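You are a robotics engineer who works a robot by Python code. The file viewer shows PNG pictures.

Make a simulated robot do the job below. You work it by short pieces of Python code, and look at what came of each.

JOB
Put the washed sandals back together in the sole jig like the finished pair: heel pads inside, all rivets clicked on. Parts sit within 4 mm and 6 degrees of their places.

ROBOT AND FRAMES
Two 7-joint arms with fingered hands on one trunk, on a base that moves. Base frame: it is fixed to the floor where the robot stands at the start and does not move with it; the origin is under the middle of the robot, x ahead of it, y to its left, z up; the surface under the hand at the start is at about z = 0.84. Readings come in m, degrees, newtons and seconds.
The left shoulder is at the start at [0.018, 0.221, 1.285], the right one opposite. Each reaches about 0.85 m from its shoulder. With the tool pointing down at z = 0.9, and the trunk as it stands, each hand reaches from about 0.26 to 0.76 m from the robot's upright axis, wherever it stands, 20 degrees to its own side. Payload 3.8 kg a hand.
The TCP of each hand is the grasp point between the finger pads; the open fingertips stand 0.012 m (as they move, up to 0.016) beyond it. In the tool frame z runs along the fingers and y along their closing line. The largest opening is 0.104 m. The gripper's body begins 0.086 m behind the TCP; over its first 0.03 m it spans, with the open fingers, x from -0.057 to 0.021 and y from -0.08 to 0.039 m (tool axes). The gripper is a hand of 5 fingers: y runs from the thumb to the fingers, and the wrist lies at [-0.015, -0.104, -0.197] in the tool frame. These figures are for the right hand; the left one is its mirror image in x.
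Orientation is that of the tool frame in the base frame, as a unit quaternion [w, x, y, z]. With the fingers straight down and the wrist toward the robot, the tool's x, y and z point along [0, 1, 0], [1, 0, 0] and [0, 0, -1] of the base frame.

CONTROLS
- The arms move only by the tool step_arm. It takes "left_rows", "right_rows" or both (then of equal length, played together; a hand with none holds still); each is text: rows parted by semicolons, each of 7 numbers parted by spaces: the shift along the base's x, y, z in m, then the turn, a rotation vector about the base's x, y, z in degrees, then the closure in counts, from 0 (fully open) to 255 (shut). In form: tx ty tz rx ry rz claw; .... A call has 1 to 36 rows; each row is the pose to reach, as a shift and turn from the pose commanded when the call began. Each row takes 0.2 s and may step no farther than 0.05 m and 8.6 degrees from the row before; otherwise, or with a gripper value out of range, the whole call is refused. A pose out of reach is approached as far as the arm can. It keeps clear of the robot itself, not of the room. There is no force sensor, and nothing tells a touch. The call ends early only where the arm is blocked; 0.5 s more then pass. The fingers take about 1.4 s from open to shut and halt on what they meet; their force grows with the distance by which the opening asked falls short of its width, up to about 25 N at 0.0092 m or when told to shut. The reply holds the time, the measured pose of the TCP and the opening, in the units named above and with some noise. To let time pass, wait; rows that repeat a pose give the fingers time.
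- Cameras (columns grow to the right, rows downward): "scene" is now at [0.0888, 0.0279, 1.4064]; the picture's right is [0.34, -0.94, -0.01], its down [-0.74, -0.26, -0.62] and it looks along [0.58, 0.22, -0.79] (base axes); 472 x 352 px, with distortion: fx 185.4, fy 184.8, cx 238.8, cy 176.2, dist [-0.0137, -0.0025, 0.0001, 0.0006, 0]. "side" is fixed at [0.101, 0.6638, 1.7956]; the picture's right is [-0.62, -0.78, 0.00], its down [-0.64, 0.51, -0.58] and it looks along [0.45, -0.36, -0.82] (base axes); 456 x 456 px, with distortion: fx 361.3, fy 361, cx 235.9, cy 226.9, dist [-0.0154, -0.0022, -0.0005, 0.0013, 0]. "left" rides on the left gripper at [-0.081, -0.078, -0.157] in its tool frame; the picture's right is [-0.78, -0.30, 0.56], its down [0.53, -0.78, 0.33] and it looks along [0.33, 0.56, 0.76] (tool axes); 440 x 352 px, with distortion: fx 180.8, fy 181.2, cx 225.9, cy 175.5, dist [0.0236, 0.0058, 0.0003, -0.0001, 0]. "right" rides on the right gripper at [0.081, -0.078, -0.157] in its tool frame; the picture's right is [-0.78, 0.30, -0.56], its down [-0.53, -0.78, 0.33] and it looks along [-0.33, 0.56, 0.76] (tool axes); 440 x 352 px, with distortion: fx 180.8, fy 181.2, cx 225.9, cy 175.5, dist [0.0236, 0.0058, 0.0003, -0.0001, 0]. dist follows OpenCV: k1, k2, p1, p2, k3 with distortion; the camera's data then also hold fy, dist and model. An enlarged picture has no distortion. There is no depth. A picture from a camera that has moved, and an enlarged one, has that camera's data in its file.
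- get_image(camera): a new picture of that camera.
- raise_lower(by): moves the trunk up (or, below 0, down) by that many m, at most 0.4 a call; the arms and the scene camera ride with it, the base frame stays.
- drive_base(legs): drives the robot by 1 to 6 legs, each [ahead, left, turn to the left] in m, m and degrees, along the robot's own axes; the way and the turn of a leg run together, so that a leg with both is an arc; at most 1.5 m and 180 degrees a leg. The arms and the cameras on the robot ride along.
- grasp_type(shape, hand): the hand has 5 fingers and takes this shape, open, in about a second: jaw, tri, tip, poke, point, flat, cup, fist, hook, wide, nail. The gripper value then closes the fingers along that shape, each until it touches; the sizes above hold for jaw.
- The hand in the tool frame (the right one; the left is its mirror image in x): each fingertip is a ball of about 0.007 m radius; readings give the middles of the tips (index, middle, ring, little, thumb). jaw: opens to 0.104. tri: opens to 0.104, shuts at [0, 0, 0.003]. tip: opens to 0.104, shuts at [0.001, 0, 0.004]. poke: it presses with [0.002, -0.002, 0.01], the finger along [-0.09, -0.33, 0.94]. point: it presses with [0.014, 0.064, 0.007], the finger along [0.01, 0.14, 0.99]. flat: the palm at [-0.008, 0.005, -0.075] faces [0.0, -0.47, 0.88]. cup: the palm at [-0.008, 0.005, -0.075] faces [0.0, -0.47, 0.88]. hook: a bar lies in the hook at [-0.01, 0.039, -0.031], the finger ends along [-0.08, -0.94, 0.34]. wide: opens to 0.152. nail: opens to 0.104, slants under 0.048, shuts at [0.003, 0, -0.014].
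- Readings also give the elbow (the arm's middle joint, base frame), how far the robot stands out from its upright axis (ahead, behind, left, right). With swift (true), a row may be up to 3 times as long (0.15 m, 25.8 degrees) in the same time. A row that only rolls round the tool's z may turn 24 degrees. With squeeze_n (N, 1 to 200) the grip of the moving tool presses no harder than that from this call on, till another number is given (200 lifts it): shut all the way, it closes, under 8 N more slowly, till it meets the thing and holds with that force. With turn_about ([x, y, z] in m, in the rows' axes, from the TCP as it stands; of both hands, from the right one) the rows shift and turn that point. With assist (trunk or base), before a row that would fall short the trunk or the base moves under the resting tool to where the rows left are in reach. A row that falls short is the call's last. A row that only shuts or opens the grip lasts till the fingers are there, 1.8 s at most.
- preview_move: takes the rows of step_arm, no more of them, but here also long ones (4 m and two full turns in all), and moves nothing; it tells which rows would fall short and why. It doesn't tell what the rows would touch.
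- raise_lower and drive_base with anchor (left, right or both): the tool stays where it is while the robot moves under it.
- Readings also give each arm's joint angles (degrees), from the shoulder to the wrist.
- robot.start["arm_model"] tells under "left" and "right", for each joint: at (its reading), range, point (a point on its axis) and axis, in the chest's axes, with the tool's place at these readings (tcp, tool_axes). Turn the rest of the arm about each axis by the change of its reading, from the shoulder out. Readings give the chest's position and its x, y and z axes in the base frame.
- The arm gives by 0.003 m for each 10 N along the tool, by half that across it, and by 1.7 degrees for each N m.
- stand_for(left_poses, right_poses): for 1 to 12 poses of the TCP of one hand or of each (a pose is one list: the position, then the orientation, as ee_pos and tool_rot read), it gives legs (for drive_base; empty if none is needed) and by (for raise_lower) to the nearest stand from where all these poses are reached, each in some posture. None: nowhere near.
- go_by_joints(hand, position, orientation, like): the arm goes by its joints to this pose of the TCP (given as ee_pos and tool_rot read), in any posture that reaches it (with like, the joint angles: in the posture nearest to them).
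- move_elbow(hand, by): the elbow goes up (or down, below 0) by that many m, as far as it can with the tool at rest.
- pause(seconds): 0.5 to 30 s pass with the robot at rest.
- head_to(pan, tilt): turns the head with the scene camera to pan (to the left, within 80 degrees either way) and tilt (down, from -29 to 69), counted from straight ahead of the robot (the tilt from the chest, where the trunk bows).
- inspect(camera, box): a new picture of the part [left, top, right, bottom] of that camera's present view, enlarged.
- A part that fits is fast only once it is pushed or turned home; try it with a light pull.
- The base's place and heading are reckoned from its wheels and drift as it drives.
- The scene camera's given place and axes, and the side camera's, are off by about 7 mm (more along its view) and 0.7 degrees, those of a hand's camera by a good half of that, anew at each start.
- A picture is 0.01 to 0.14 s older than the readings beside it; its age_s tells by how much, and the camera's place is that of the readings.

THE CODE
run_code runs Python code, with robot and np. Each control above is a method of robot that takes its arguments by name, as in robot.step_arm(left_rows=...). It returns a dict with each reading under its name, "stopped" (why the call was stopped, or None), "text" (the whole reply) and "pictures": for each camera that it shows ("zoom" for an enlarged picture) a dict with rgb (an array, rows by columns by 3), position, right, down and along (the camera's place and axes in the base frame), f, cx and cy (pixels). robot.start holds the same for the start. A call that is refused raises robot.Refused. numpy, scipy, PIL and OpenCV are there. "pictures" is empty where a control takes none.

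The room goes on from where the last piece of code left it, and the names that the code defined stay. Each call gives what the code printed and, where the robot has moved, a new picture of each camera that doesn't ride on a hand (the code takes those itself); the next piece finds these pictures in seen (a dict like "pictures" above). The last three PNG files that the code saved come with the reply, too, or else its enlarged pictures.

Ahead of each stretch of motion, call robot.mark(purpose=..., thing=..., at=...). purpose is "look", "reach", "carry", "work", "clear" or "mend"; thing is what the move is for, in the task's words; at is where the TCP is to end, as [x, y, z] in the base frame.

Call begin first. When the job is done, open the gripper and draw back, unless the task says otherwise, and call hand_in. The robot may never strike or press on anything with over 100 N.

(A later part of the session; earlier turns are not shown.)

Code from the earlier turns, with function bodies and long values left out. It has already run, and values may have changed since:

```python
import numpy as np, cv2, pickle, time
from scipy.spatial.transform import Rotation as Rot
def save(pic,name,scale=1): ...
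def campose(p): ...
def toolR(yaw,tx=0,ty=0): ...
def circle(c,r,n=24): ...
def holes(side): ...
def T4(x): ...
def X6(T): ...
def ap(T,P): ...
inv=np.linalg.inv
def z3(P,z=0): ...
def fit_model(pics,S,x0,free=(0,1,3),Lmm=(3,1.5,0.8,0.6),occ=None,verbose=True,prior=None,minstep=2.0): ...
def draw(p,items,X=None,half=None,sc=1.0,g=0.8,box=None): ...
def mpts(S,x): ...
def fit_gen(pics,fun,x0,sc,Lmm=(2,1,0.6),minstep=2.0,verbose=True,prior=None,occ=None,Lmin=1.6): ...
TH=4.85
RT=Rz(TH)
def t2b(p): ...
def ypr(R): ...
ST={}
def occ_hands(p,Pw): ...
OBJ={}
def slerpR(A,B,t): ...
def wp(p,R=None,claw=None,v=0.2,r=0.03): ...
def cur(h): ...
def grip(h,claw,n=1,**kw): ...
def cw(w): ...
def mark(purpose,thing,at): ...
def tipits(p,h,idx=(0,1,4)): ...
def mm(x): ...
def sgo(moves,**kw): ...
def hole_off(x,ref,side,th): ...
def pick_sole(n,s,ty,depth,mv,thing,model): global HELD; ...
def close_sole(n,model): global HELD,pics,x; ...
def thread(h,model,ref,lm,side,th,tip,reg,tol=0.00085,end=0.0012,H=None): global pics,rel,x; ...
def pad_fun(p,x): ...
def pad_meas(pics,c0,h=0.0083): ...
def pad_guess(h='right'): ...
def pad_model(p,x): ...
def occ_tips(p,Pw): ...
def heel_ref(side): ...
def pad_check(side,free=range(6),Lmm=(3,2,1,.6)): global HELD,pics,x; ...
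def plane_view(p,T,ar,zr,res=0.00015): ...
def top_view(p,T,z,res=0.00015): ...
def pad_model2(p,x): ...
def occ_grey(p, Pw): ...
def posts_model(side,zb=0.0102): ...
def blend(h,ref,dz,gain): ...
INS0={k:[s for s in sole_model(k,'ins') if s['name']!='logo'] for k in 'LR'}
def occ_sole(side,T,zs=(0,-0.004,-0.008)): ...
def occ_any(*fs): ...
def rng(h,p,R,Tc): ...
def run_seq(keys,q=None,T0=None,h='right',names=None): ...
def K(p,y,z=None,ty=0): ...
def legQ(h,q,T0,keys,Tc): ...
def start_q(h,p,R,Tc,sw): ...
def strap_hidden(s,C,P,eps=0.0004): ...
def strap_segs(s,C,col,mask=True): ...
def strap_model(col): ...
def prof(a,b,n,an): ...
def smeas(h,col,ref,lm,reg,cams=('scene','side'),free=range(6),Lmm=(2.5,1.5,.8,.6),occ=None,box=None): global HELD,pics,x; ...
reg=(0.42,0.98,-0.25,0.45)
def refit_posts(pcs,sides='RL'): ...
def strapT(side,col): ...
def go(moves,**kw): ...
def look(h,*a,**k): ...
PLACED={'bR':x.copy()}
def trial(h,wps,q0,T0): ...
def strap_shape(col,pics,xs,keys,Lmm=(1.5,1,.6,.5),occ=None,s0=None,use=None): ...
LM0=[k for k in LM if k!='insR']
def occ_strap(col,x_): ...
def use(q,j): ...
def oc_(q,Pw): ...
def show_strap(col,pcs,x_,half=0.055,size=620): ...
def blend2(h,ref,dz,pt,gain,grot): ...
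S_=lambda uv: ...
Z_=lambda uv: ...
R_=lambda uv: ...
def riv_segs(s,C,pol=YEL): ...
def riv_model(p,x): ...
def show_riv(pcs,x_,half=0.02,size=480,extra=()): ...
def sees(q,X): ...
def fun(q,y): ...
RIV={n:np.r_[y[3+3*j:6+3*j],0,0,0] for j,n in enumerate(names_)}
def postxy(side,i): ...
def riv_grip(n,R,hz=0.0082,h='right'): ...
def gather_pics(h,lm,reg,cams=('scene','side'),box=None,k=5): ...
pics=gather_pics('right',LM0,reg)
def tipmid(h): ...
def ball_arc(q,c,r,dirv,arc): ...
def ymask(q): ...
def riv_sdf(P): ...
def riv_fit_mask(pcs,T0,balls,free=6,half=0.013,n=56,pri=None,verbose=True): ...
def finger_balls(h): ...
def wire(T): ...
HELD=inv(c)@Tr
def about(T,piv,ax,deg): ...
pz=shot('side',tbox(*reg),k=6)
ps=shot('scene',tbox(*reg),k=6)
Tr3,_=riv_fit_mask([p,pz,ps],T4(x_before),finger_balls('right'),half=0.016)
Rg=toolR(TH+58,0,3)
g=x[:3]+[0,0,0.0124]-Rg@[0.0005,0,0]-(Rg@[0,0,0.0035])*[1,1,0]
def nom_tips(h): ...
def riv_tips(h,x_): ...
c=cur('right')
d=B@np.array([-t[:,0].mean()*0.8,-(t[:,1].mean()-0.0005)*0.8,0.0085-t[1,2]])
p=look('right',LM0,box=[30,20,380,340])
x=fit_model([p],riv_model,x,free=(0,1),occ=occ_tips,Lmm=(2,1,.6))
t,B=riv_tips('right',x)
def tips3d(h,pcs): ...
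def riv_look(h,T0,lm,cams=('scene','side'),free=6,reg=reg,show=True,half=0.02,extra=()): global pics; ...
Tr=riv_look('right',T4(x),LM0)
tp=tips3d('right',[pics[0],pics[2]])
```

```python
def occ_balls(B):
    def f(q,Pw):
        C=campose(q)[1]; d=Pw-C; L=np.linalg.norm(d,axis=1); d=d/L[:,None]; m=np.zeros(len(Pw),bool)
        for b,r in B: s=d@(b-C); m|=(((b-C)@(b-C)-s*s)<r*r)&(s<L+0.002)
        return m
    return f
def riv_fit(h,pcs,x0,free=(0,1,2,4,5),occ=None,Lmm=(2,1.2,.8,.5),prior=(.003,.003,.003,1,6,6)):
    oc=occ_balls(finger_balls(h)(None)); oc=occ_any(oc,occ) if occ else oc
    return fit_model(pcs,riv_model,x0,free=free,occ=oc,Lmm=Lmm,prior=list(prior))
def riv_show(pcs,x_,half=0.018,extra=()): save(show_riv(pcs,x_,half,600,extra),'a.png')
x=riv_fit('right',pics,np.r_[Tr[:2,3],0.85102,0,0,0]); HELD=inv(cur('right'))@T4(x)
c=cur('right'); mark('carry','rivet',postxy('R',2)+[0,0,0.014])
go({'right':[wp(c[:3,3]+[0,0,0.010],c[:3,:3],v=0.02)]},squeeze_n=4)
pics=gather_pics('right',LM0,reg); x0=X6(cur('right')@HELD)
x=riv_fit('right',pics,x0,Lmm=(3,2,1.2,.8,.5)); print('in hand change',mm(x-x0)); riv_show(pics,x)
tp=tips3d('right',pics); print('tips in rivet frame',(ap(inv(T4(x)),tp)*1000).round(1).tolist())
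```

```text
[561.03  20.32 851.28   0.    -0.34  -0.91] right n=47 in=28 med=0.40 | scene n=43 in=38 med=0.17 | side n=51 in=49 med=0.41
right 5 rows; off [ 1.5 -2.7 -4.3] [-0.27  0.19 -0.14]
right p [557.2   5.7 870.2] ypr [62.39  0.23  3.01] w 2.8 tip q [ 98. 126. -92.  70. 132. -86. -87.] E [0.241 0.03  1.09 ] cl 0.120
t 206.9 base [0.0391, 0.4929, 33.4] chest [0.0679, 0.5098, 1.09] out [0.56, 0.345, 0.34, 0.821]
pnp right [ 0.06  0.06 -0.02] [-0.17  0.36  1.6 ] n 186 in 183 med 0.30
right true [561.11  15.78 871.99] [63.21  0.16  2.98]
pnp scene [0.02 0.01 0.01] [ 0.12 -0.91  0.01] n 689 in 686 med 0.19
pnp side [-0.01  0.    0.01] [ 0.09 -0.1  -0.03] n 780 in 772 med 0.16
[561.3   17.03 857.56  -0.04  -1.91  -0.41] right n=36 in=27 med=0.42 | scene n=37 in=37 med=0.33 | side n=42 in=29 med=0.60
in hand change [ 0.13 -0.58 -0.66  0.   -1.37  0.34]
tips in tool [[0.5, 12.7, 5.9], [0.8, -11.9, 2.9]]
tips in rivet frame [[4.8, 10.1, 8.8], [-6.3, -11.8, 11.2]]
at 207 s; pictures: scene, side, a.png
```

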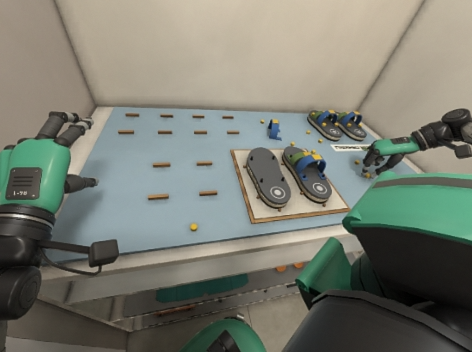

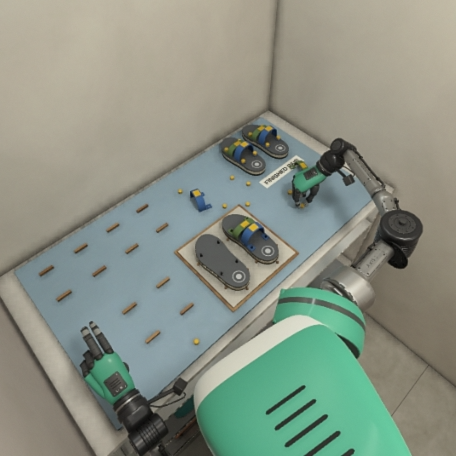

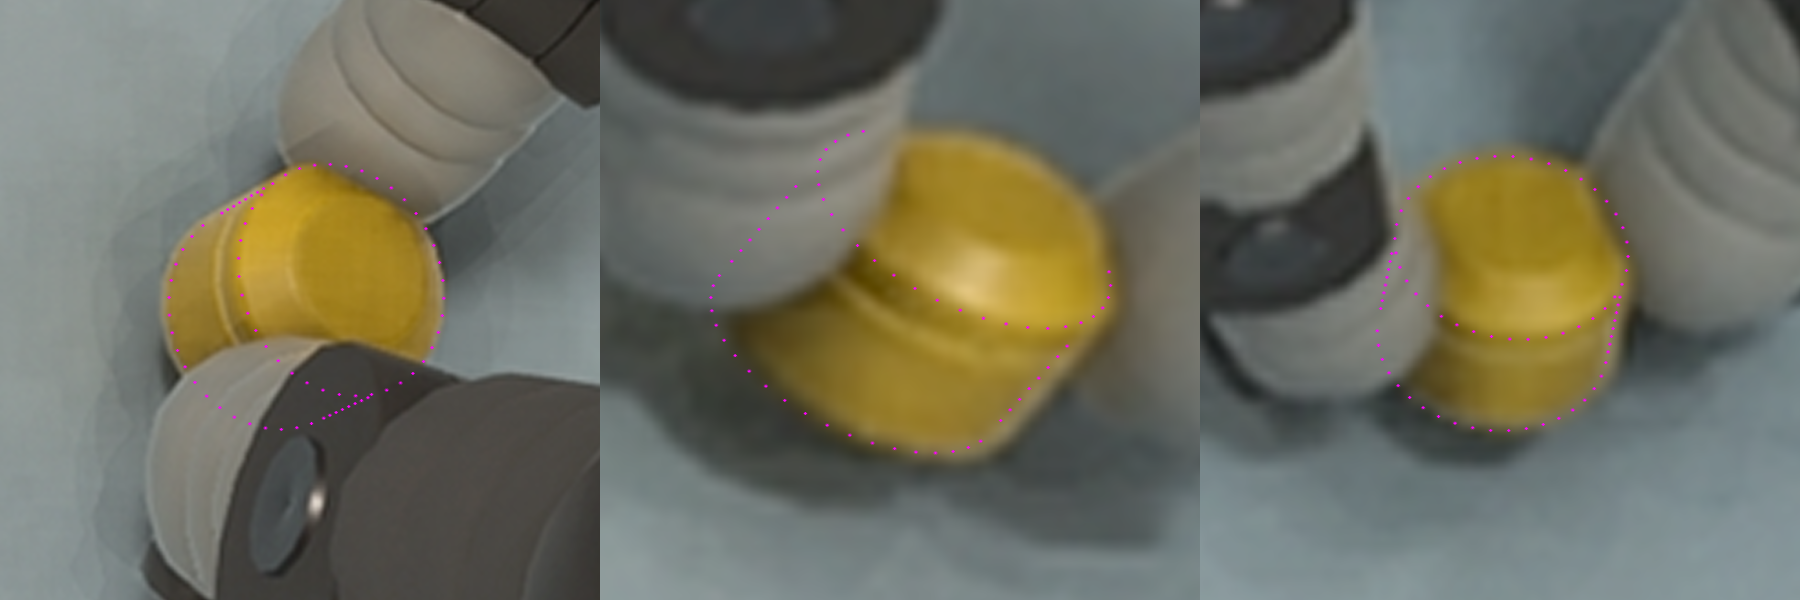

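```python
HELD=inv(cur('right'))@T4(x)
def riv_goal(h,foot,yaw,ty,lev=0.7):
    """hand pose that puts the held rivet's foot at foot, its axis (mostly) upright"""
    R=toolR(yaw,0,ty); a=R@HELD[:3,2]; w=np.cross(a,[0,0,1]); R=Rot.from_rotvec(w*lev).as_matrix()@R
    return foot-R@HELD[:3,3],R
P=postxy('R',2); ph,Rh=riv_goal('right',P+[0,0,0.008+0.007],TH+90,3); c=cur('right'); print(ph,ypr(Rh))
mv={'right':[wp(np.r_[c[:2,3]+t2b([0.01,0.005,0])[:2],0.915],c[:3,:3],v=0.08,r=0.025),wp(t2b([0.648,0.11,0.938]),slerpR(c[:3,:3],Rh,0.7),v=0.16,r=0.04),wp(np.r_[ph[:2]+t2b([0.002,0,0])[:2],0.938],Rh,v=0.15,r=0.012),wp(ph,Rh,v=0.05)]}
mark('carry','rivet',ph-[0,0,0.015])
sgo(mv)
ocS=occ_any(occ_strap('b',PLACED['bR']),occ_strap('g',PLACED['gR']))
def riv_meas(h,P,lm,occ,free=(0,1,2,4,5),Lmm=(2.5,1.5,.8,.5),half=0.02):
    global HELD,x,pics
    pics=gather_pics(h,lm,reg); x0=X6(cur(h)@HELD); x=riv_fit(h,pics,x0,free=free,occ=occ,Lmm=Lmm,prior=(.003,.003,.003,1,3,3))
    print('in hand change',mm(x-x0)); HELD=inv(cur(h))@T4(x); b=x[:3]-P; print('foot from seat (u,v,z)',(b@RT*1000).round(2),'axis',(np.degrees(T4(x)[:2,2]@RT[:2,:2])).round(1))
    riv_show(pics,x,half,[(circle(P+[0,0,0.0071],0.0029,16)[0],(0,255,0))]); return b
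b=riv_meas('right',P,LM0,ocS)
```

```text
[0.6122 0.2724 0.9171] [94.875  -0.9566  3.8383]
sim right 15 rows q [ 93. 108. -78.  94. 131. -85. -74.] sw 80 cl min 0.129 end 0.160 jm min 21 end 30 d 0.467
right 15 rows; off [1.  0.2 2.6] [ 0.48 -0.28 -0.3 ]
right p [613.  261.7 917.6] ypr [93.77 -1.37  3.59] w 3.4 tip q [ 92. 108. -78.  94. 131. -85. -74.] E [0.332 0.046 1.1  ] cl 0.163
t 210.2 base [0.0391, 0.4929, 33.4] chest [0.0678, 0.5099, 1.09] out [0.56, 0.345, 0.34, 0.674]
pnp right [ 0.05 -0.01 -0.1 ] [ 0.56  1.11 -0.51] n 374 in 352 med 0.32
right true [613.92 273.3  917.17] [94.68 -1.37  3.55]
pnp scene [ 0.01  0.03 -0.  ] [ 0.11 -0.74 -0.06] n 669 in 665 med 0.18
pnp side [0.   0.   0.01] [ 0.01 -0.02 -0.1 ] n 594 in 589 med 0.17
[612.79 274.69 903.39  31.38  -0.36  -0.31] right n=35 in=28 med=0.41 | scene n=35 in=29 med=0.39 | side n=39 in=31 med=0.30
in hand change [-0.45 -0.15  0.6   0.   -0.08  0.27]
foot from seat (u,v,z) [ 1.35  0.77 15.72] axis [-0.4  0.2]
at 210 s; pictures: scene, side, a.png
```

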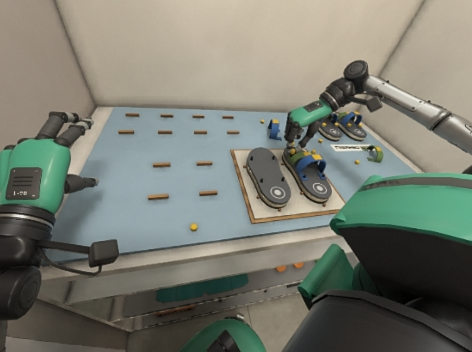

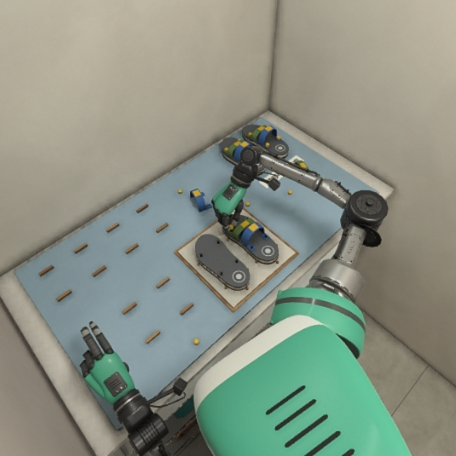

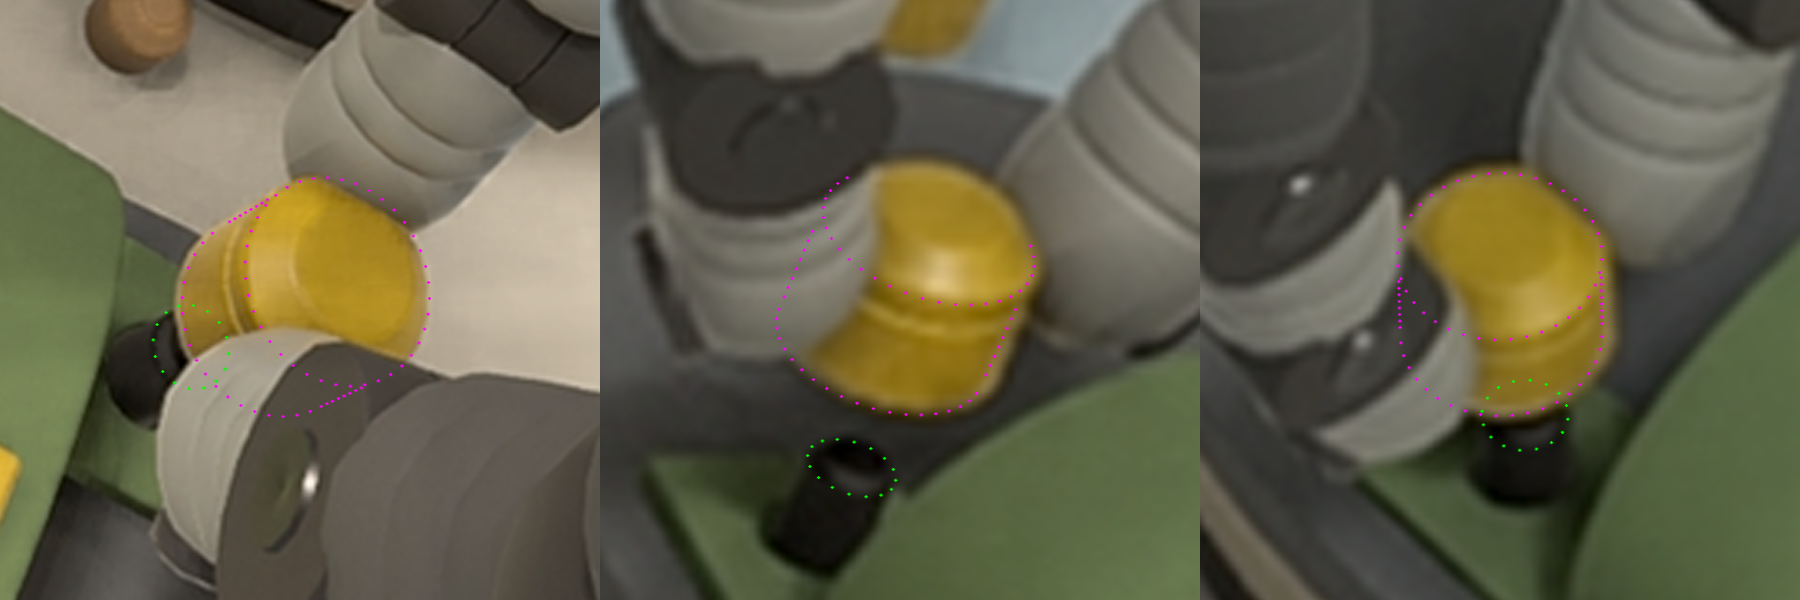

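```python
refit_posts(pics[1:],'R'); P=postxy('R',2)
x2=riv_fit('right',pics[1:],x,free=(0,1,2),occ=ocS,Lmm=(1.2,.8,.5)); print('fixed cams',((x2[:3]-P)@RT*1000).round(2))
x=(x+x2)/2; HELD=inv(cur('right'))@T4(x); b=x[:3]-P; c=cur('right')
go({'right':[wp(c[:3,3]-np.r_[b[:2]*0.8,b[2]-0.0105],c[:3,:3],v=0.015)]})
def riv_meas(h,P,lm,occ,free=(0,1,2,4,5),Lmm=(2.5,1.5,.8,.5),half=0.02):
    global HELD,x,pics
    pics=gather_pics(h,lm,reg); x0=X6(cur(h)@HELD); x=riv_fit(h,pics,x0,free=free,occ=occ,Lmm=Lmm,prior=(.003,.003,.003,1,3,3))
    x2=riv_fit(h,pics[1:],x,free=(0,1,2),occ=occ,Lmm=(1.2,.8,.5),prior=(.001,.001,.001,1,1,1)); print('fixed cams differ',((x2[:3]-x[:3])@RT*1000).round(2)); x=(x+x2)/2
    print('in hand change',mm(x-x0)); HELD=inv(cur(h))@T4(x); b=x[:3]-P; print('foot from seat (u,v,z)',(b@RT*1000).round(2),'axis',(np.degrees(T4(x)[:2,2]@RT[:2,:2])).round(1))
    riv_show(pics,x,half,[(circle(P+[0,0,0.0071],0.0029,16)[0],(0,255,0))]); return b
b=riv_meas('right',P,LM0,ocS)
```

```text
[528.16 233.78 866.66   3.78   0.     0.  ] scene n=88 in=77 med=0.24 | side n=85 in=63 med=0.18
R posts moved [ 0.04 -0.01  0.    0.03  0.    0.  ]
[528.57 234.37 884.58   3.64   0.     0.  ] scene n=217 in=176 med=0.24 | side n=224 in=187 med=0.30
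R insole moved [ 0.05 -0.05  0.   -0.07  0.    0.  ]
[612.9  274.7  903.5   31.38  -0.36  -0.31] scene n=35 in=28 med=0.25 | side n=39 in=32 med=0.25
fixed cams [ 1.44  0.73 15.84]
right 4 rows; off [ 0.1 -0.5 -1.5] [-0.11 -0.12  0.  ]
right p [612.1 260.6 910.9] ypr [93.78 -1.24  3.47] w 3.4 tip q [ 92. 109. -78.  94. 131. -84. -75.] E [0.333 0.045 1.097] cl 0.164
t 211.4 base [0.0391, 0.4929, 33.4] chest [0.0678, 0.5099, 1.09] out [0.56, 0.345, 0.34, 0.674]
pnp right [ 0.16 -0.02  0.04] [-0.07  1.51  0.32] n 364 in 336 med 0.35
right true [612.05 272.81 911.28] [94.63 -1.37  3.56]
pnp scene [0.01 0.03 0.  ] [ 0.14 -0.8  -0.04] n 645 in 641 med 0.17
pnp side [0.   0.   0.01] [ 0.01  0.01 -0.1 ] n 609 in 602 med 0.17
[611.13 274.13 897.36  31.33  -1.49  -0.98] right n=34 in=30 med=0.26 | scene n=26 in=22 med=0.57 | side n=37 in=28 med=0.33
[610.92 274.44 897.98  31.33  -1.49  -0.98] scene n=27 in=21 med=0.35 | side n=38 in=30 med=0.31
fixed cams differ [-0.19  0.33  0.62]
in hand change [ 0.05  0.09  0.11  0.   -1.13 -0.69]
foot from seat (u,v,z) [-0.46  0.48 10.  ] axis [-1.5  0.9]
at 211 s; pictures: scene, side, a.png
```

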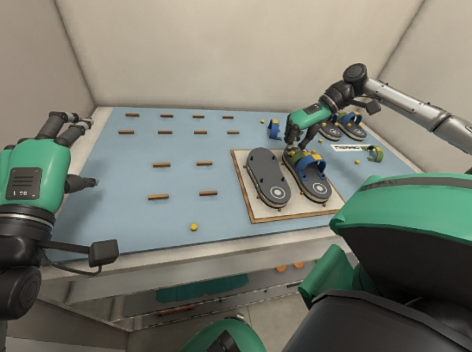

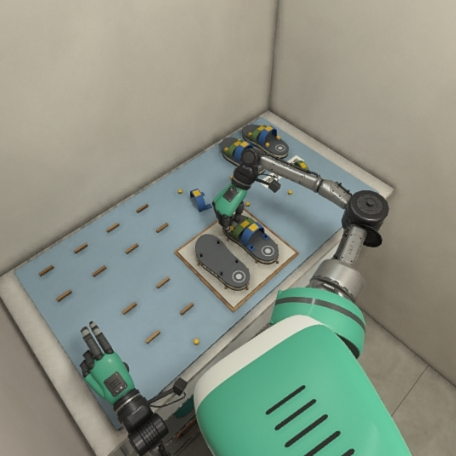

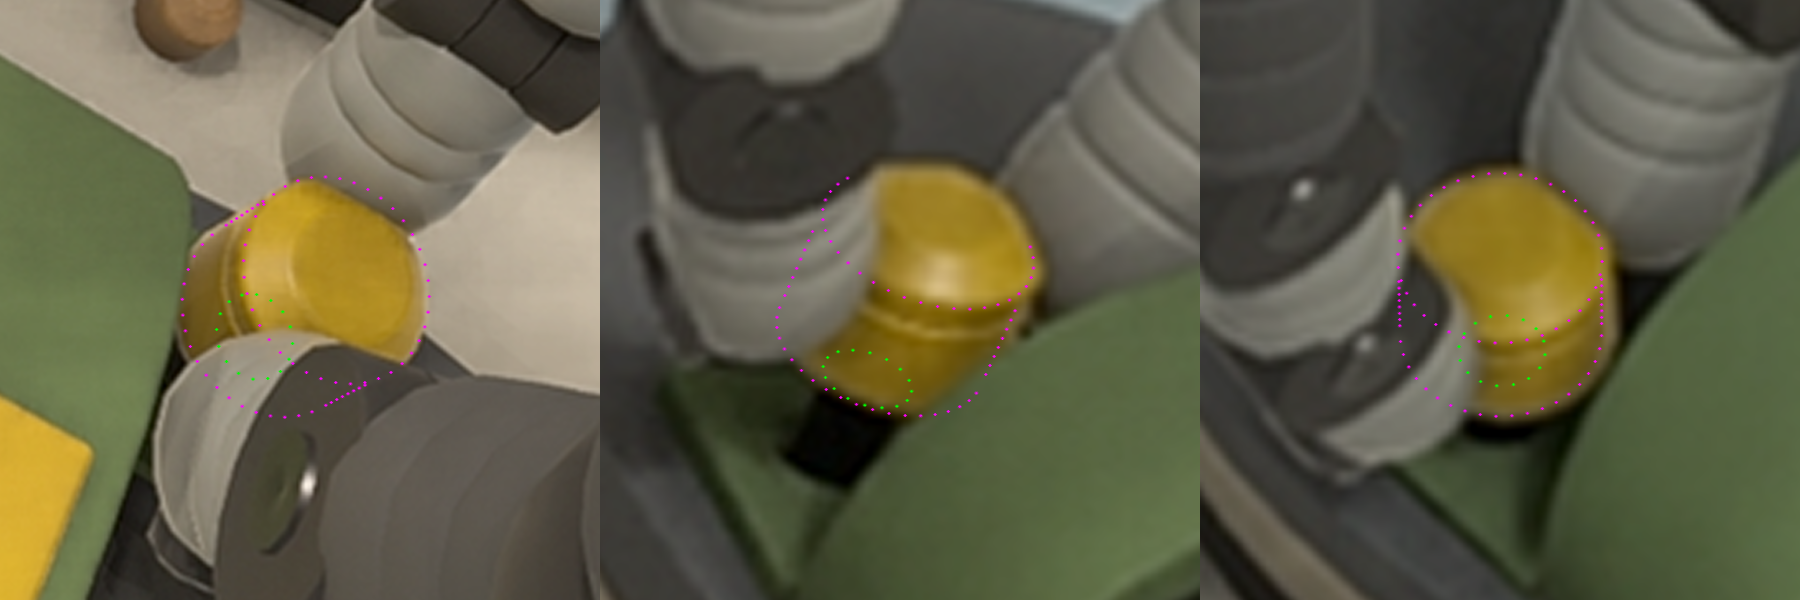

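```python
c=cur('right'); d=-np.r_[b[:2],0]*0.7+t2b([0.0002,0.0001,0])
go({'right':[wp(c[:3,3]+d-[0,0,0.001],c[:3,:3],v=0.012,r=0.0003),wp(c[:3,3]+d-[0,0,0.0055],c[:3,:3],v=0.012)]})
b=riv_meas('right',P,LM0,ocS)
```

```text
right 5 rows; off [-1.   0.5  1.5] [-0.01  0.03  0.05]
right p [611.6 260.9 906.9] ypr [93.83 -1.23  3.5 ] w 3.4 tip q [ 91. 109. -79.  94. 131. -83. -76.] E [0.333 0.045 1.097] cl 0.159
t 212.6 base [0.0392, 0.4929, 33.4] chest [0.0679, 0.5099, 1.09] out [0.56, 0.345, 0.34, 0.675]
pnp right [ 0.1  -0.    0.04] [ 0.82  0.67 -0.31] n 357 in 327 med 0.34
right true [612.63 272.16 906.69] [94.64 -1.32  3.56]
pnp scene [0.01 0.03 0.  ] [ 0.2  -0.75  0.02] n 646 in 641 med 0.17
pnp side [0.   0.   0.01] [ 0.01 -0.   -0.1 ] n 615 in 608 med 0.17
[611.84 273.53 892.89  31.34  -1.49  -1.52] right n=30 in=25 med=0.30 | scene n=18 in=14 med=0.48 | side n=37 in=30 med=0.43
[611.93 273.69 893.13  31.34  -1.49  -1.52] scene n=19 in=15 med=0.21 | side n=37 in=31 med=0.29
fixed cams differ [0.1  0.15 0.24]
in hand change [ 0.28 -0.02 -0.07  0.    0.04 -0.55]
foot from seat (u,v,z) [ 0.35 -0.27  5.35] axis [-2.   0.7]
at 213 s; pictures: scene, side, a.png
```

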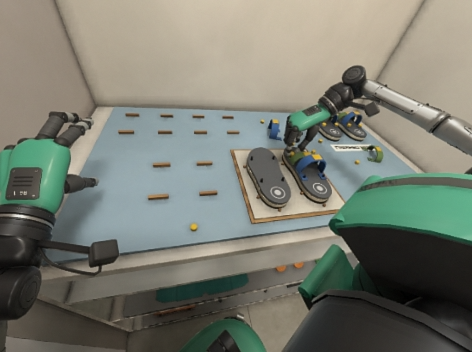

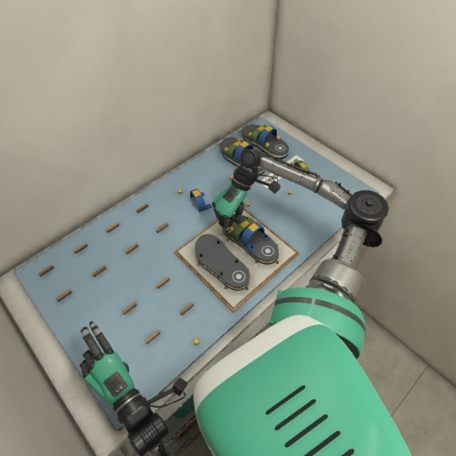

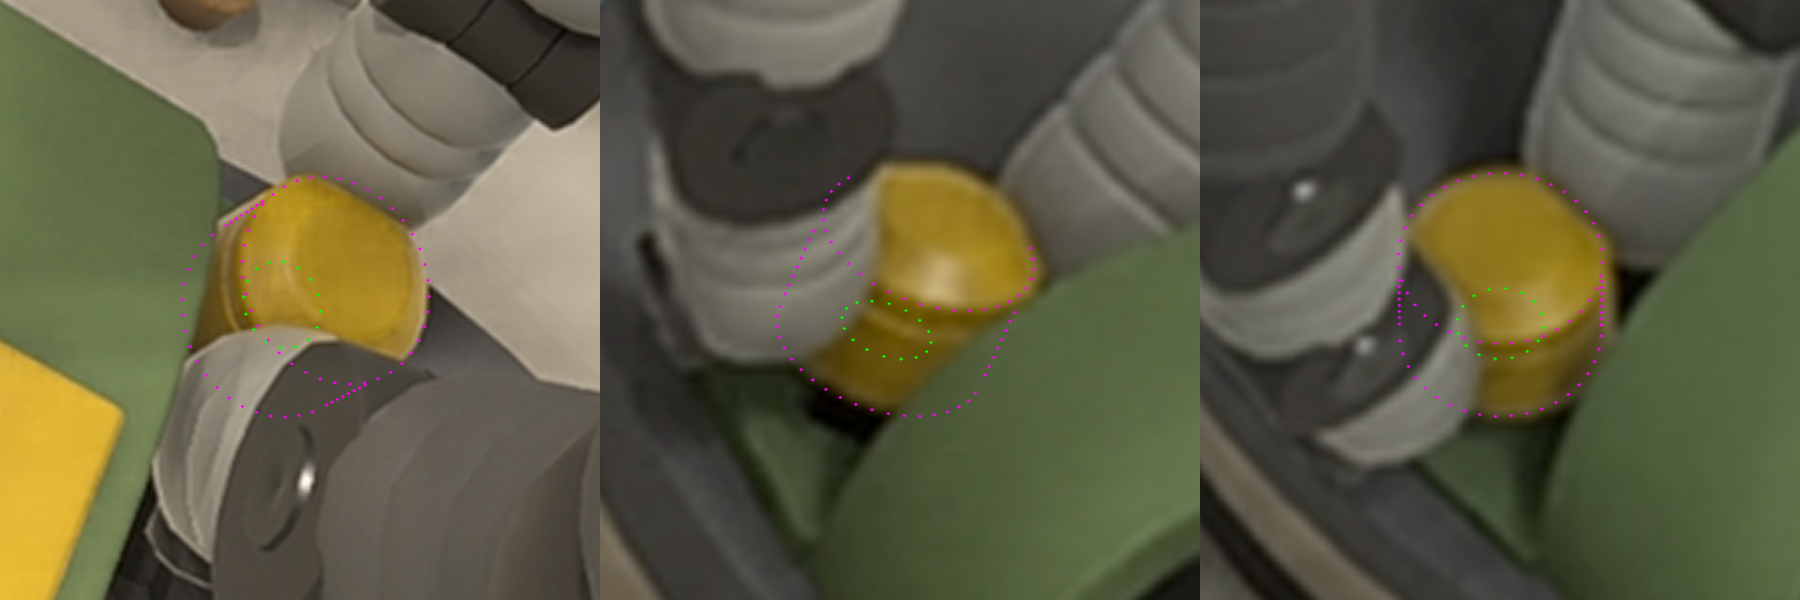

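```python
c=cur('right'); mark('work','rivet',c[:3,3]-[0,0,0.006])
go({'right':[wp(c[:3,3]-np.r_[b[:2]*0.5,0.0068],c[:3,:3],v=0.012)]},squeeze_n=8)
b=riv_meas('right',P,LM0,ocS,Lmm=(3.5,2.5,1.5,.8,.5))
tp=tips3d('right',pics); print('tips over seat',((tp[:,2]-P[2])*1000).round(1))
```

```text
right 5 rows; off [0.4 1.7 0.7] [ 0.13 -0.03 -0.08]
right p [611.8 262.7 900.9] ypr [93.75 -1.36  3.46] w 2.2 tip q [ 91. 109. -80.  95. 132. -82. -76.] E [0.332 0.044 1.098] cl 0.154
t 213.9 base [0.0392, 0.4929, 33.4] chest [0.0678, 0.51, 1.09] out [0.56, 0.345, 0.34, 0.674]
pnp right [ 0.1  -0.02 -0.05] [ 0.2   0.18 -0.25] n 349 in 281 med 0.62
right true [612.23 273.43 900.68] [94.64 -1.42  3.47]
pnp scene [ 0.01  0.03 -0.  ] [ 0.22 -0.74 -0.02] n 646 in 641 med 0.16
pnp side [0.   0.   0.01] [ 0.02 -0.   -0.1 ] n 627 in 621 med 0.17
[611.36 274.23 888.18  31.33   2.32  -0.64] right n=22 in=15 med=0.50 | scene n=11 in=11 med=0.18 | side n=33 in=27 med=0.56
[611.73 274.43 888.15  31.33   2.32  -0.64] scene n=13 in=12 med=0.10 | side n=35 in=33 med=0.35
fixed cams differ [ 0.38  0.17 -0.02]
in hand change [ 0.05 -0.57  1.16  0.    3.77  0.99]
foot from seat (u,v,z) [0.06 0.48 0.5 ] axis [ 0.5 -2.4]
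tips in tool [[1.5, 11.5, 4.5], [0.8, -11.8, 2.6]]
tips over seat [ 8.9 10.2]
at 214 s; pictures: scene, side, a.png
```

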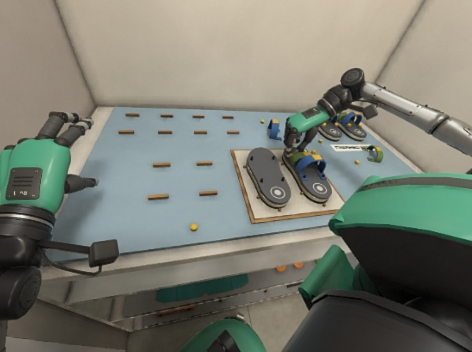

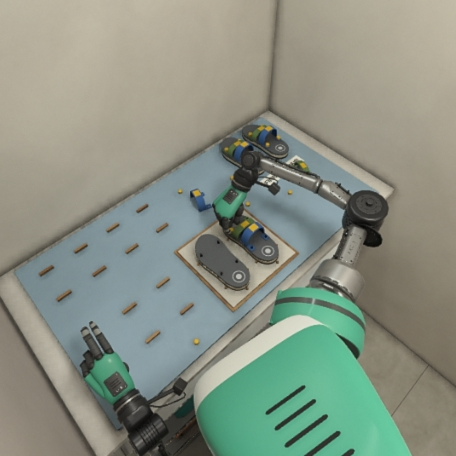

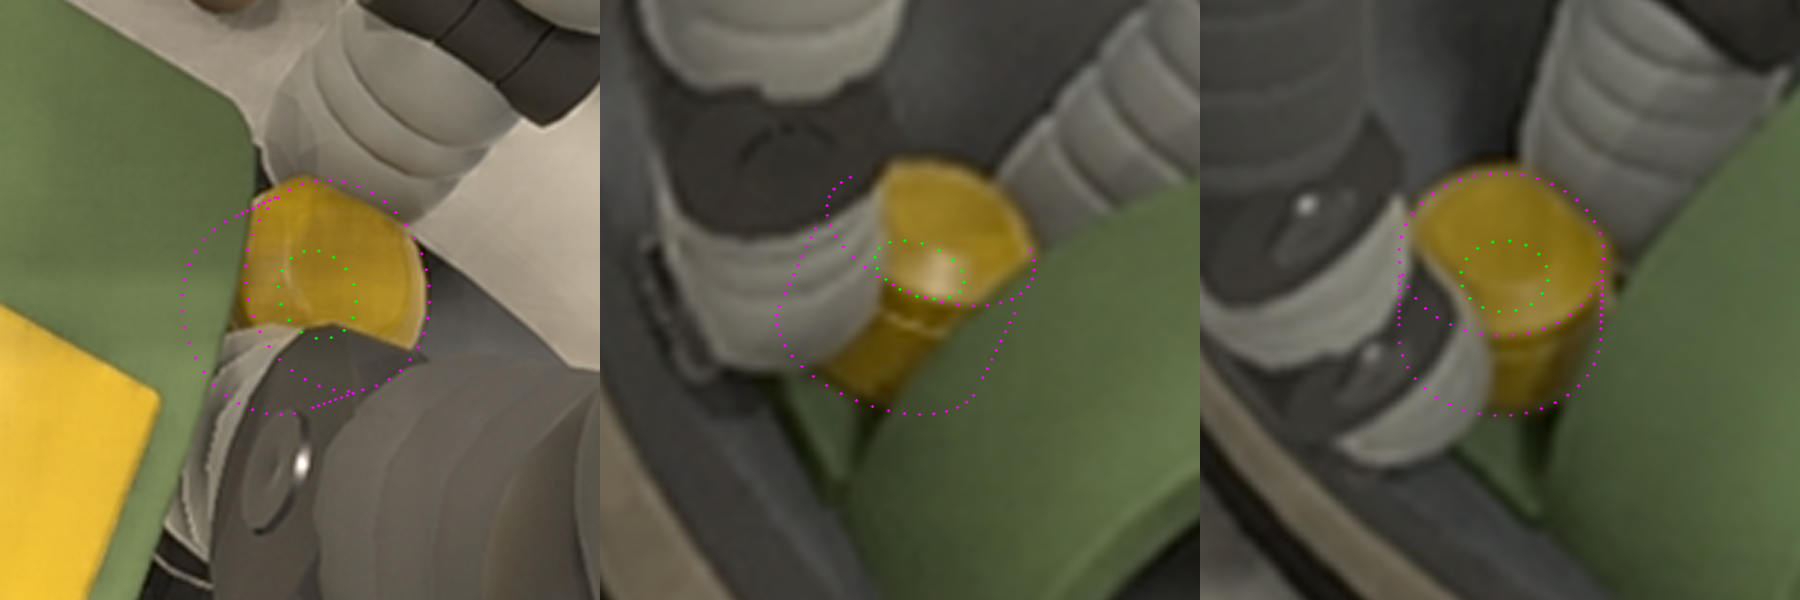

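```python
c=cur('right'); z_before=x[2]
go({'right':[wp(c[:3,3]-[0,0,0.0045],c[:3,:3],v=0.008)]},squeeze_n=18)
b=riv_meas('right',P,LM0,ocS,Lmm=(3.5,2.5,1.5,.8,.5))
tp=tips3d('right',pics); print('tips over seat',((tp[:,2]-P[2])*1000).round(1))
```

```text
right 5 rows; off [-0.3 -1.5  2.4] [-0.01 -0.1  -0.01]
right p [611.5 261.1 898.8] ypr [93.74 -1.34  3.36] w 3.0 tip q [ 91. 109. -80.  95. 132. -82. -76.] E [0.332 0.044 1.098] cl 0.150
t 215.1 base [0.0391, 0.4929, 33.4] chest [0.0666, 0.5107, 1.0896] out [0.559, 0.345, 0.34, 0.674]
pnp right [ 0.1   0.01 -0.02] [ 0.26  1.13 -0.67] n 353 in 326 med 0.38
right true [612.03 272.89 898.2 ] [94.61 -1.42  3.37]
pnp scene [0.01 0.03 0.  ] [ 0.25 -0.74 -0.01] n 642 in 639 med 0.17
pnp side [-0.    0.    0.01] [ 0.05 -0.01 -0.09] n 630 in 625 med 0.17
[611.66 274.56 887.93  31.3    2.92  -1.54] right n=20 in=16 med=0.26 | scene n=10 in=10 med=0.30 | side n=36 in=32 med=0.28
[611.71 274.59 888.07  31.3    2.92  -1.54] scene n=10 in=10 med=0.17 | side n=37 in=35 med=0.33
fixed cams differ [0.06 0.03 0.14]
in hand change [ 0.31  0.78  2.32  0.    0.64 -0.81]
foot from seat (u,v,z) [0.23 0.71 0.33] axis [-0.1 -3.3]
tips in tool [[0.9, 10.9, 5.1], [0.1, -10.6, 2.6]]
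tips over seat [5.8 7.7]
at 215 s; pictures: scene, side, a.png
```

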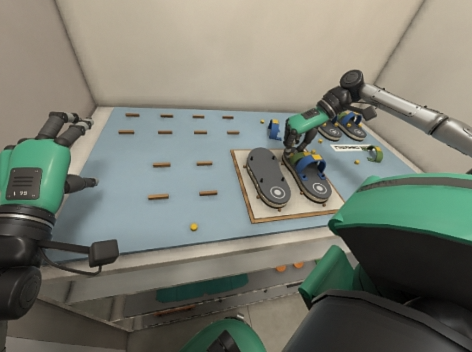

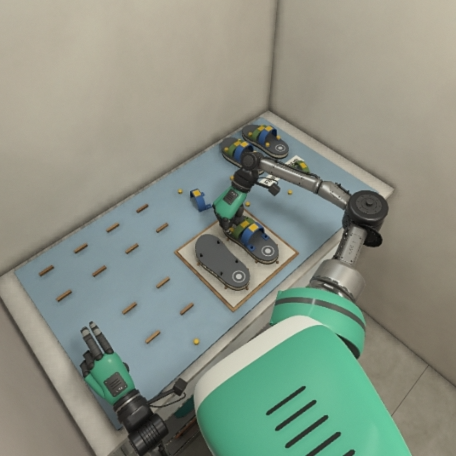

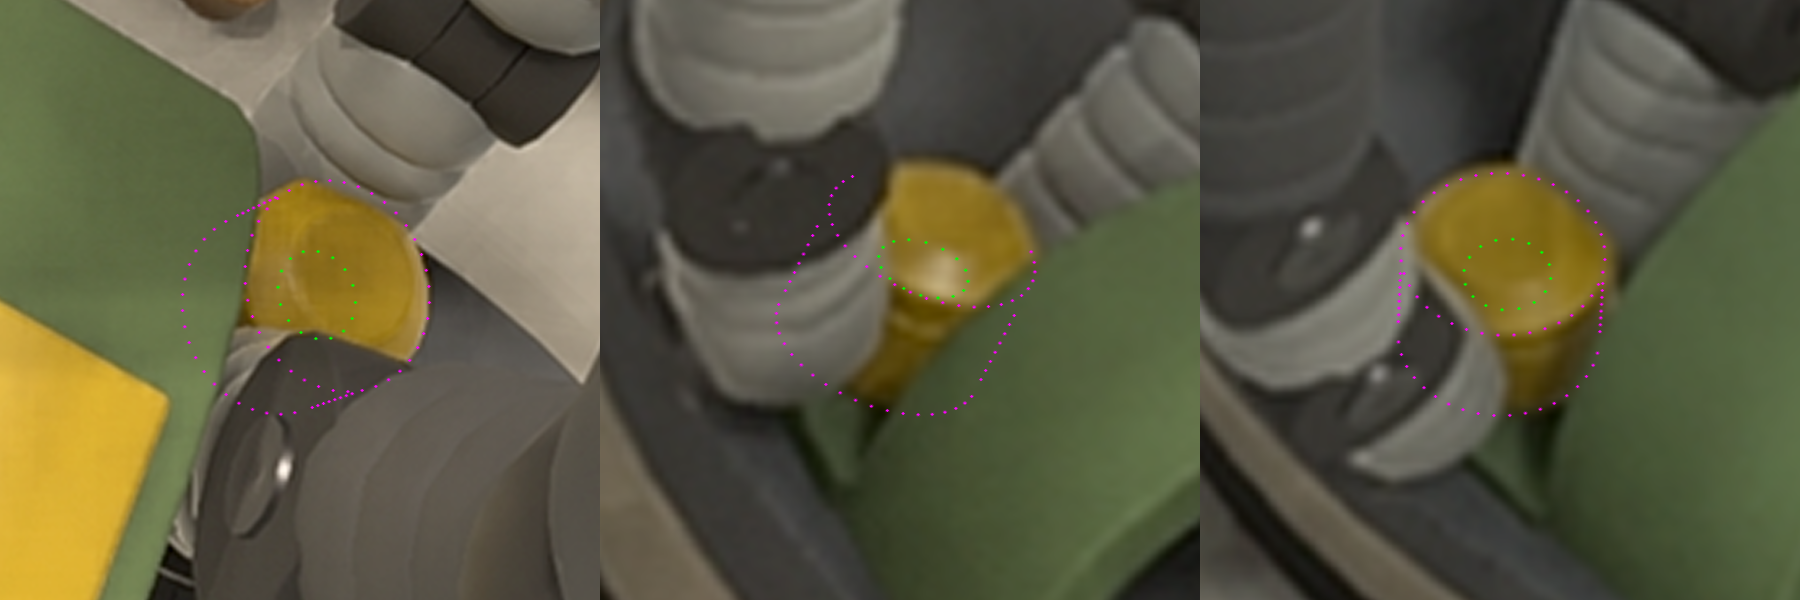

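```python
c=cur('right'); x_seat=x.copy(); pics_seat=pics
go({'right':[wp(c[:3,3]+[0,0,0.006],c[:3,:3],v=0.012)]},squeeze_n=5)
b=riv_meas('right',P,LM0,ocS,Lmm=(3.5,2.5,1.5,.8,.5),half=0.03)
def sole_state(side,pcs,occ):
    xi=fit_model(pcs,INS0[side],OBJ['ins'+side]['x'],free=range(6),Lmm=(4,2.5,1.5,.8,.6),occ=occ_any(occ_hands,occ)); H=z3(holes(side),0)
    d=ap(T4(xi),H)-ap(T4(OBJ['ins'+side]['x']),H); print('insole at the posts moved',(d*1000).round(1).tolist()); return xi,d
xi,d=sole_state('R',pics,ocS)
X=P+t2b([0.01,0,-0.003])
save(np.vstack([np.hstack([draw(q,[],X=X,half=h_,sc=300/h_,g=0.7) for q,h_ in zip(pp_,(240,110,100))]) for pp_ in(pics_seat,pics)]),'b.png')
```

```text
right 5 rows; off [-0.6  0.9 -5.7] [-0.13  0.22  0.13]
right p [610.9 262.  899. ] ypr [93.87 -1.24  3.59] w 2.1 tip q [ 91. 109. -80.  94. 132. -82. -76.] E [0.333 0.046 1.098] cl 0.151
t 216.5 base [0.0391, 0.4929, 33.4] chest [0.069, 0.5103, 1.0894] out [0.56, 0.345, 0.34, 0.675]
pnp right [ 0.07  0.02 -0.01] [0.76 0.28 0.13] n 349 in 275 med 0.59
right true [612.01 272.86 899.27] [94.69 -1.3   3.59]
pnp scene [0.01 0.03 0.  ] [ 0.18 -0.74 -0.  ] n 644 in 641 med 0.16
pnp side [-0.    0.    0.01] [ 0.06 -0.01 -0.08] n 639 in 633 med 0.16
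[611.16 274.29 888.51  31.39   2.95  -0.92] right n=22 in=16 med=0.42 | scene n=12 in=12 med=0.23 | side n=38 in=32 med=0.39
[611.46 274.57 888.57  31.39   2.95  -0.92] scene n=12 in=12 med=0.05 | side n=40 in=36 med=0.36
fixed cams differ [0.32 0.25 0.07]
in hand change [-0.31 -0.1  -0.52  0.    0.04  0.38]
foot from seat (u,v,z) [-0.16  0.59  0.88] axis [ 0.5 -3.1]
[528.23 234.65 884.9    3.95   0.23  -0.02] right n=99 in=60 med=0.49 | scene n=145 in=137 med=0.15 | side n=134 in=133 med=0.15
insole at the posts moved [[-0.5, 0.3, 0.4], [-0.2, 0.3, 0.2], [-0.6, 0.7, 0.5], [-0.2, 0.8, 0.2]]
at 216 s; pictures: scene, side, a.png, b.png
```

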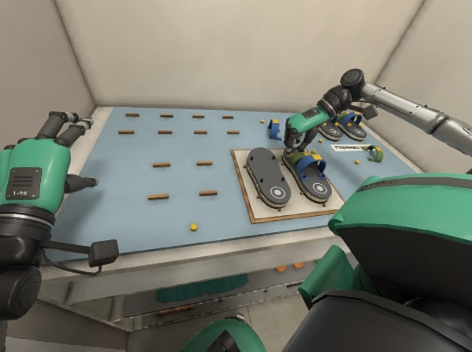

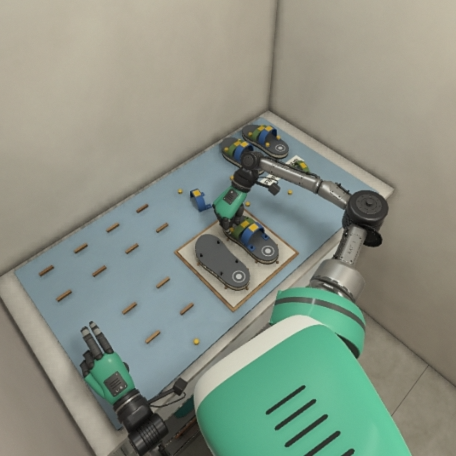

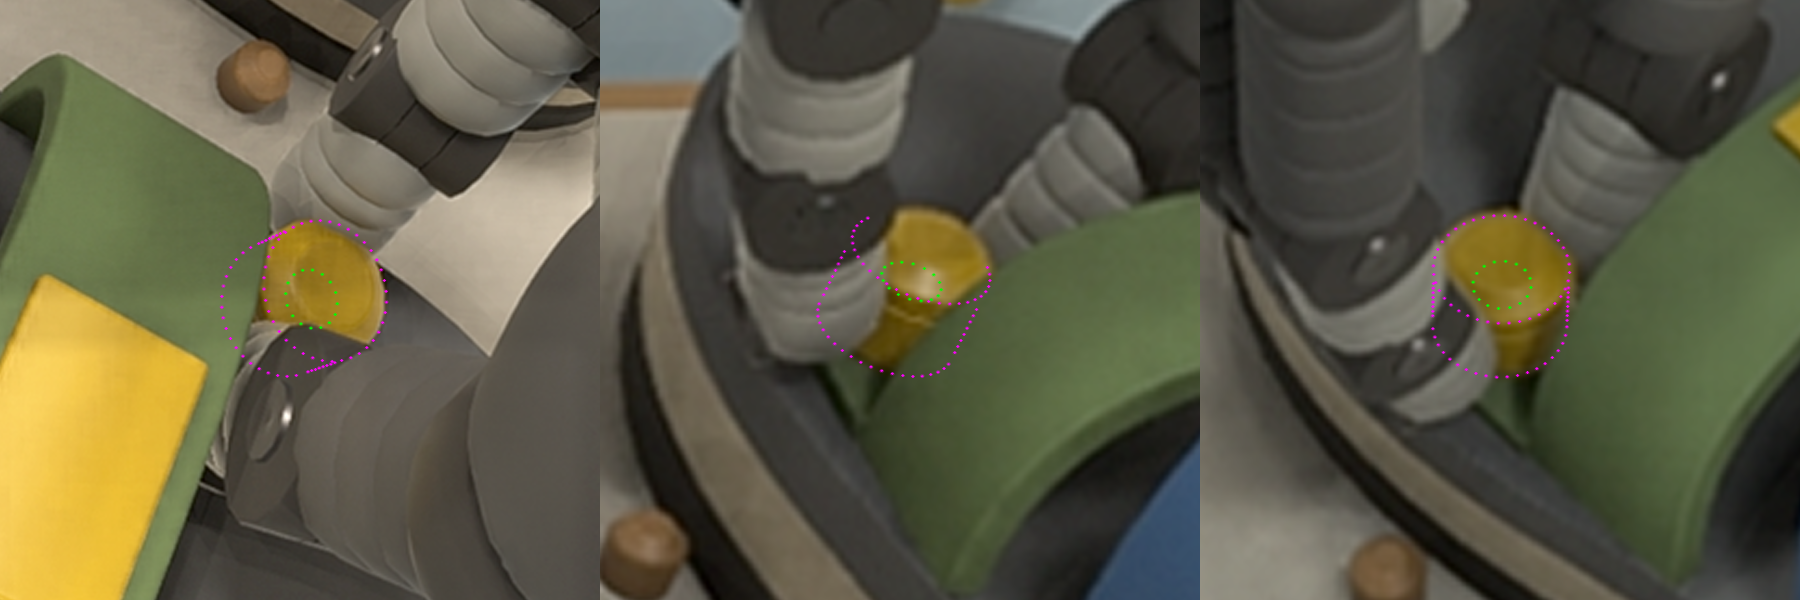

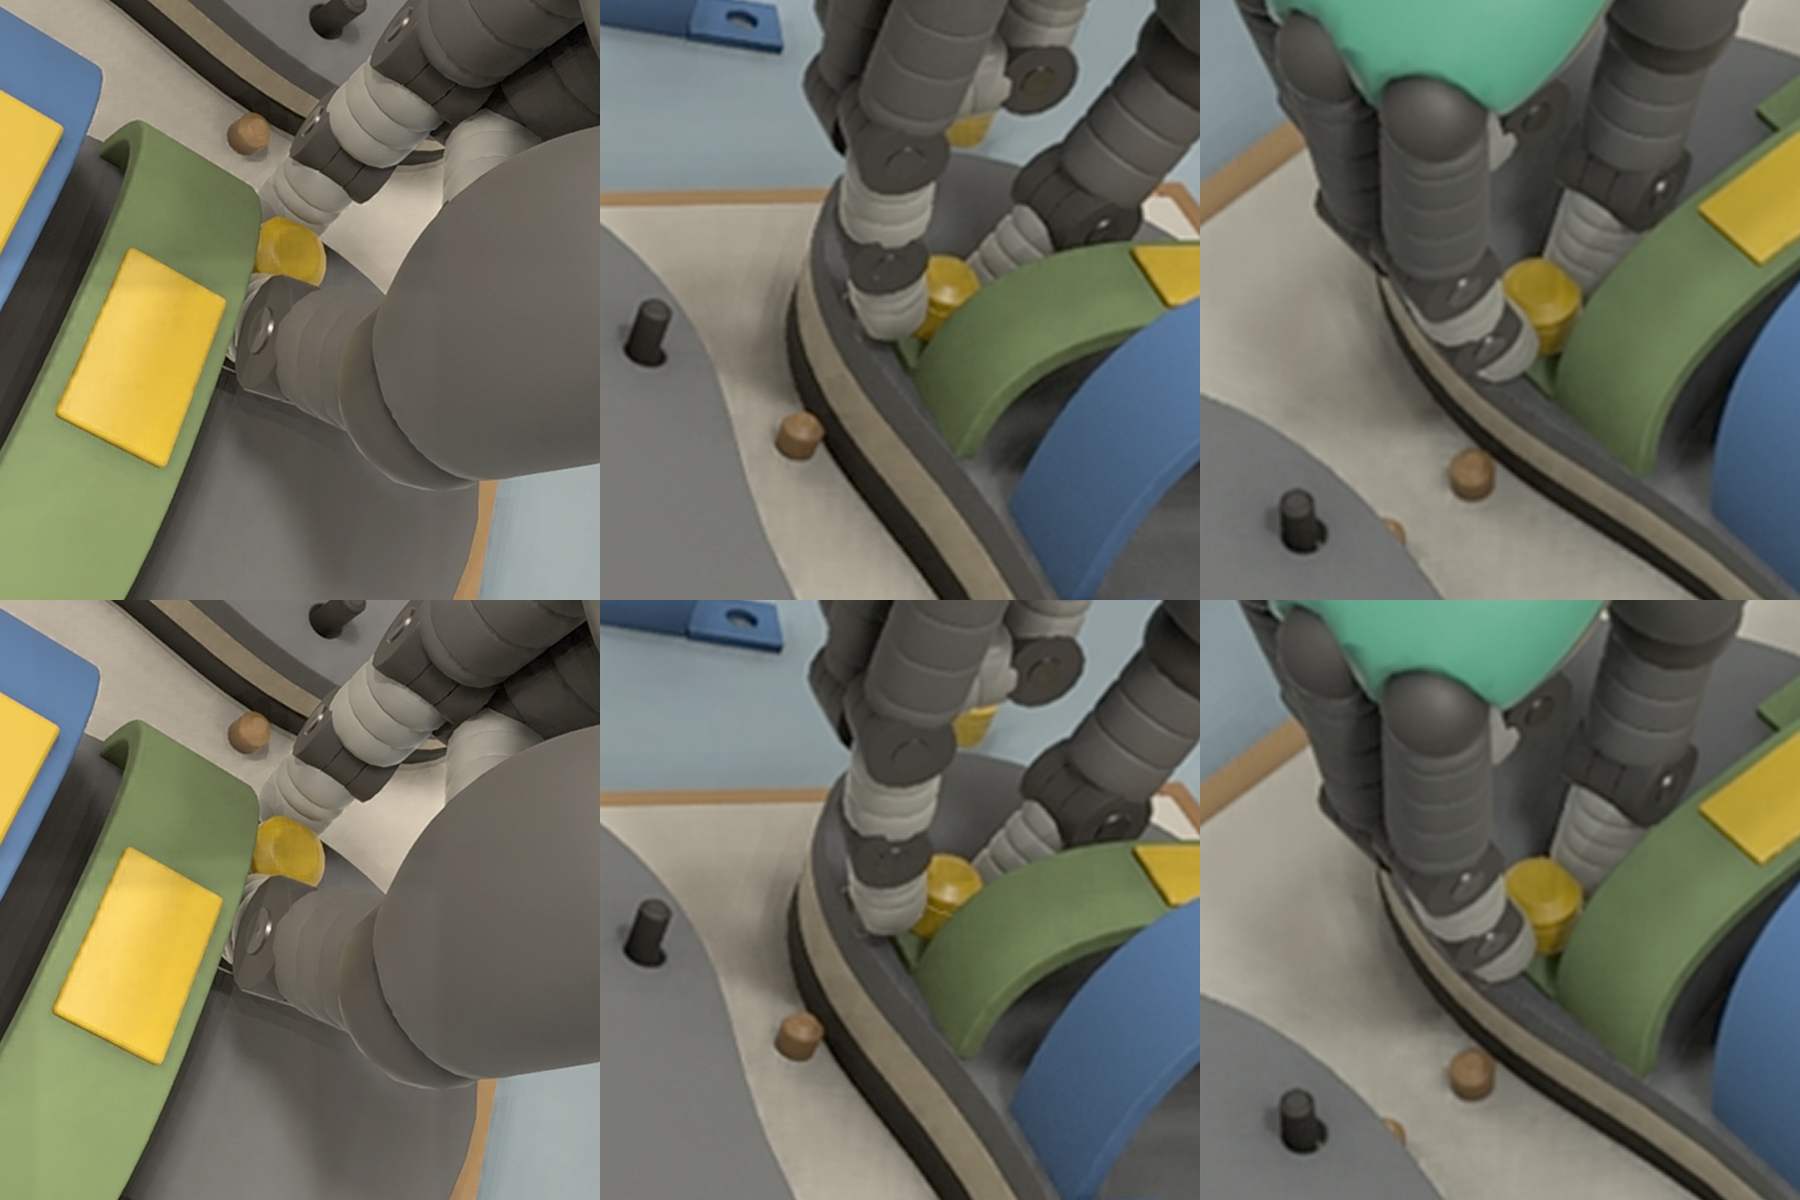

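```python
c=cur('right')
go({'right':[wp(c[:3,3]+[0,0,0.0038],c[:3,:3],v=0.012)]})
b=riv_meas('right',P,LM0,ocS,Lmm=(4,2.5,1.5,.8,.5),half=0.03)
xi,d=sole_state('R',pics,ocS)
save(np.vstack([np.hstack([draw(q,[],X=X,half=h_,sc=300/h_,g=0.7) for q,h_ in zip(pp_,(240,110,100))]) for pp_ in(pics_seat,pics)]),'b.png')
```

```text
right 4 rows; off [-1.  -0.7  0.4] [-0.    0.08 -0.06]
right p [609.9 261.4 903.2] ypr [93.8  -1.24  3.67] w 3.4 tip q [ 91. 109. -79.  95. 132. -83. -76.] E [0.331 0.044 1.098] cl 0.156
t 217.4 base [0.0391, 0.4929, 33.4] chest [0.0689, 0.5102, 1.0895] out [0.56, 0.345, 0.34, 0.674]
pnp right [ 0.09  0.05 -0.06] [0.99 0.17 0.44] n 351 in 325 med 0.35
right true [611.28 272.15 903.85] [94.67 -1.32  3.62]
pnp scene [ 0.01  0.03 -0.  ] [ 0.11 -0.73  0.06] n 642 in 639 med 0.16
pnp side [0.   0.   0.01] [ 0.04 -0.01 -0.08] n 611 in 605 med 0.17
[611.03 274.27 892.5   31.37   3.06  -4.47] right n=28 in=18 med=0.49 | scene n=15 in=14 med=0.32 | side n=41 in=38 med=0.28
[610.92 274.49 892.97  31.37   3.06  -4.47] scene n=15 in=14 med=0.22 | side n=42 in=39 med=0.27
fixed cams differ [-0.08  0.23  0.47]
in hand change [ 0.4   0.66 -0.39  0.    0.08 -3.58]
foot from seat (u,v,z) [-0.5   0.57  5.07] axis [-2.6 -4.7]
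[527.88 233.73 886.5    4.5    2.48  -0.55] right n=137 in=106 med=0.30 | scene n=151 in=132 med=0.16 | side n=154 in=136 med=0.21
insole at the posts moved [[-1.1, -0.7, 3.2], [-0.2, -0.6, 0.6], [-1.3, 0.6, 4.2], [-0.3, 0.7, 1.3]]
at 217 s; pictures: scene, side, a.png, b.png
```

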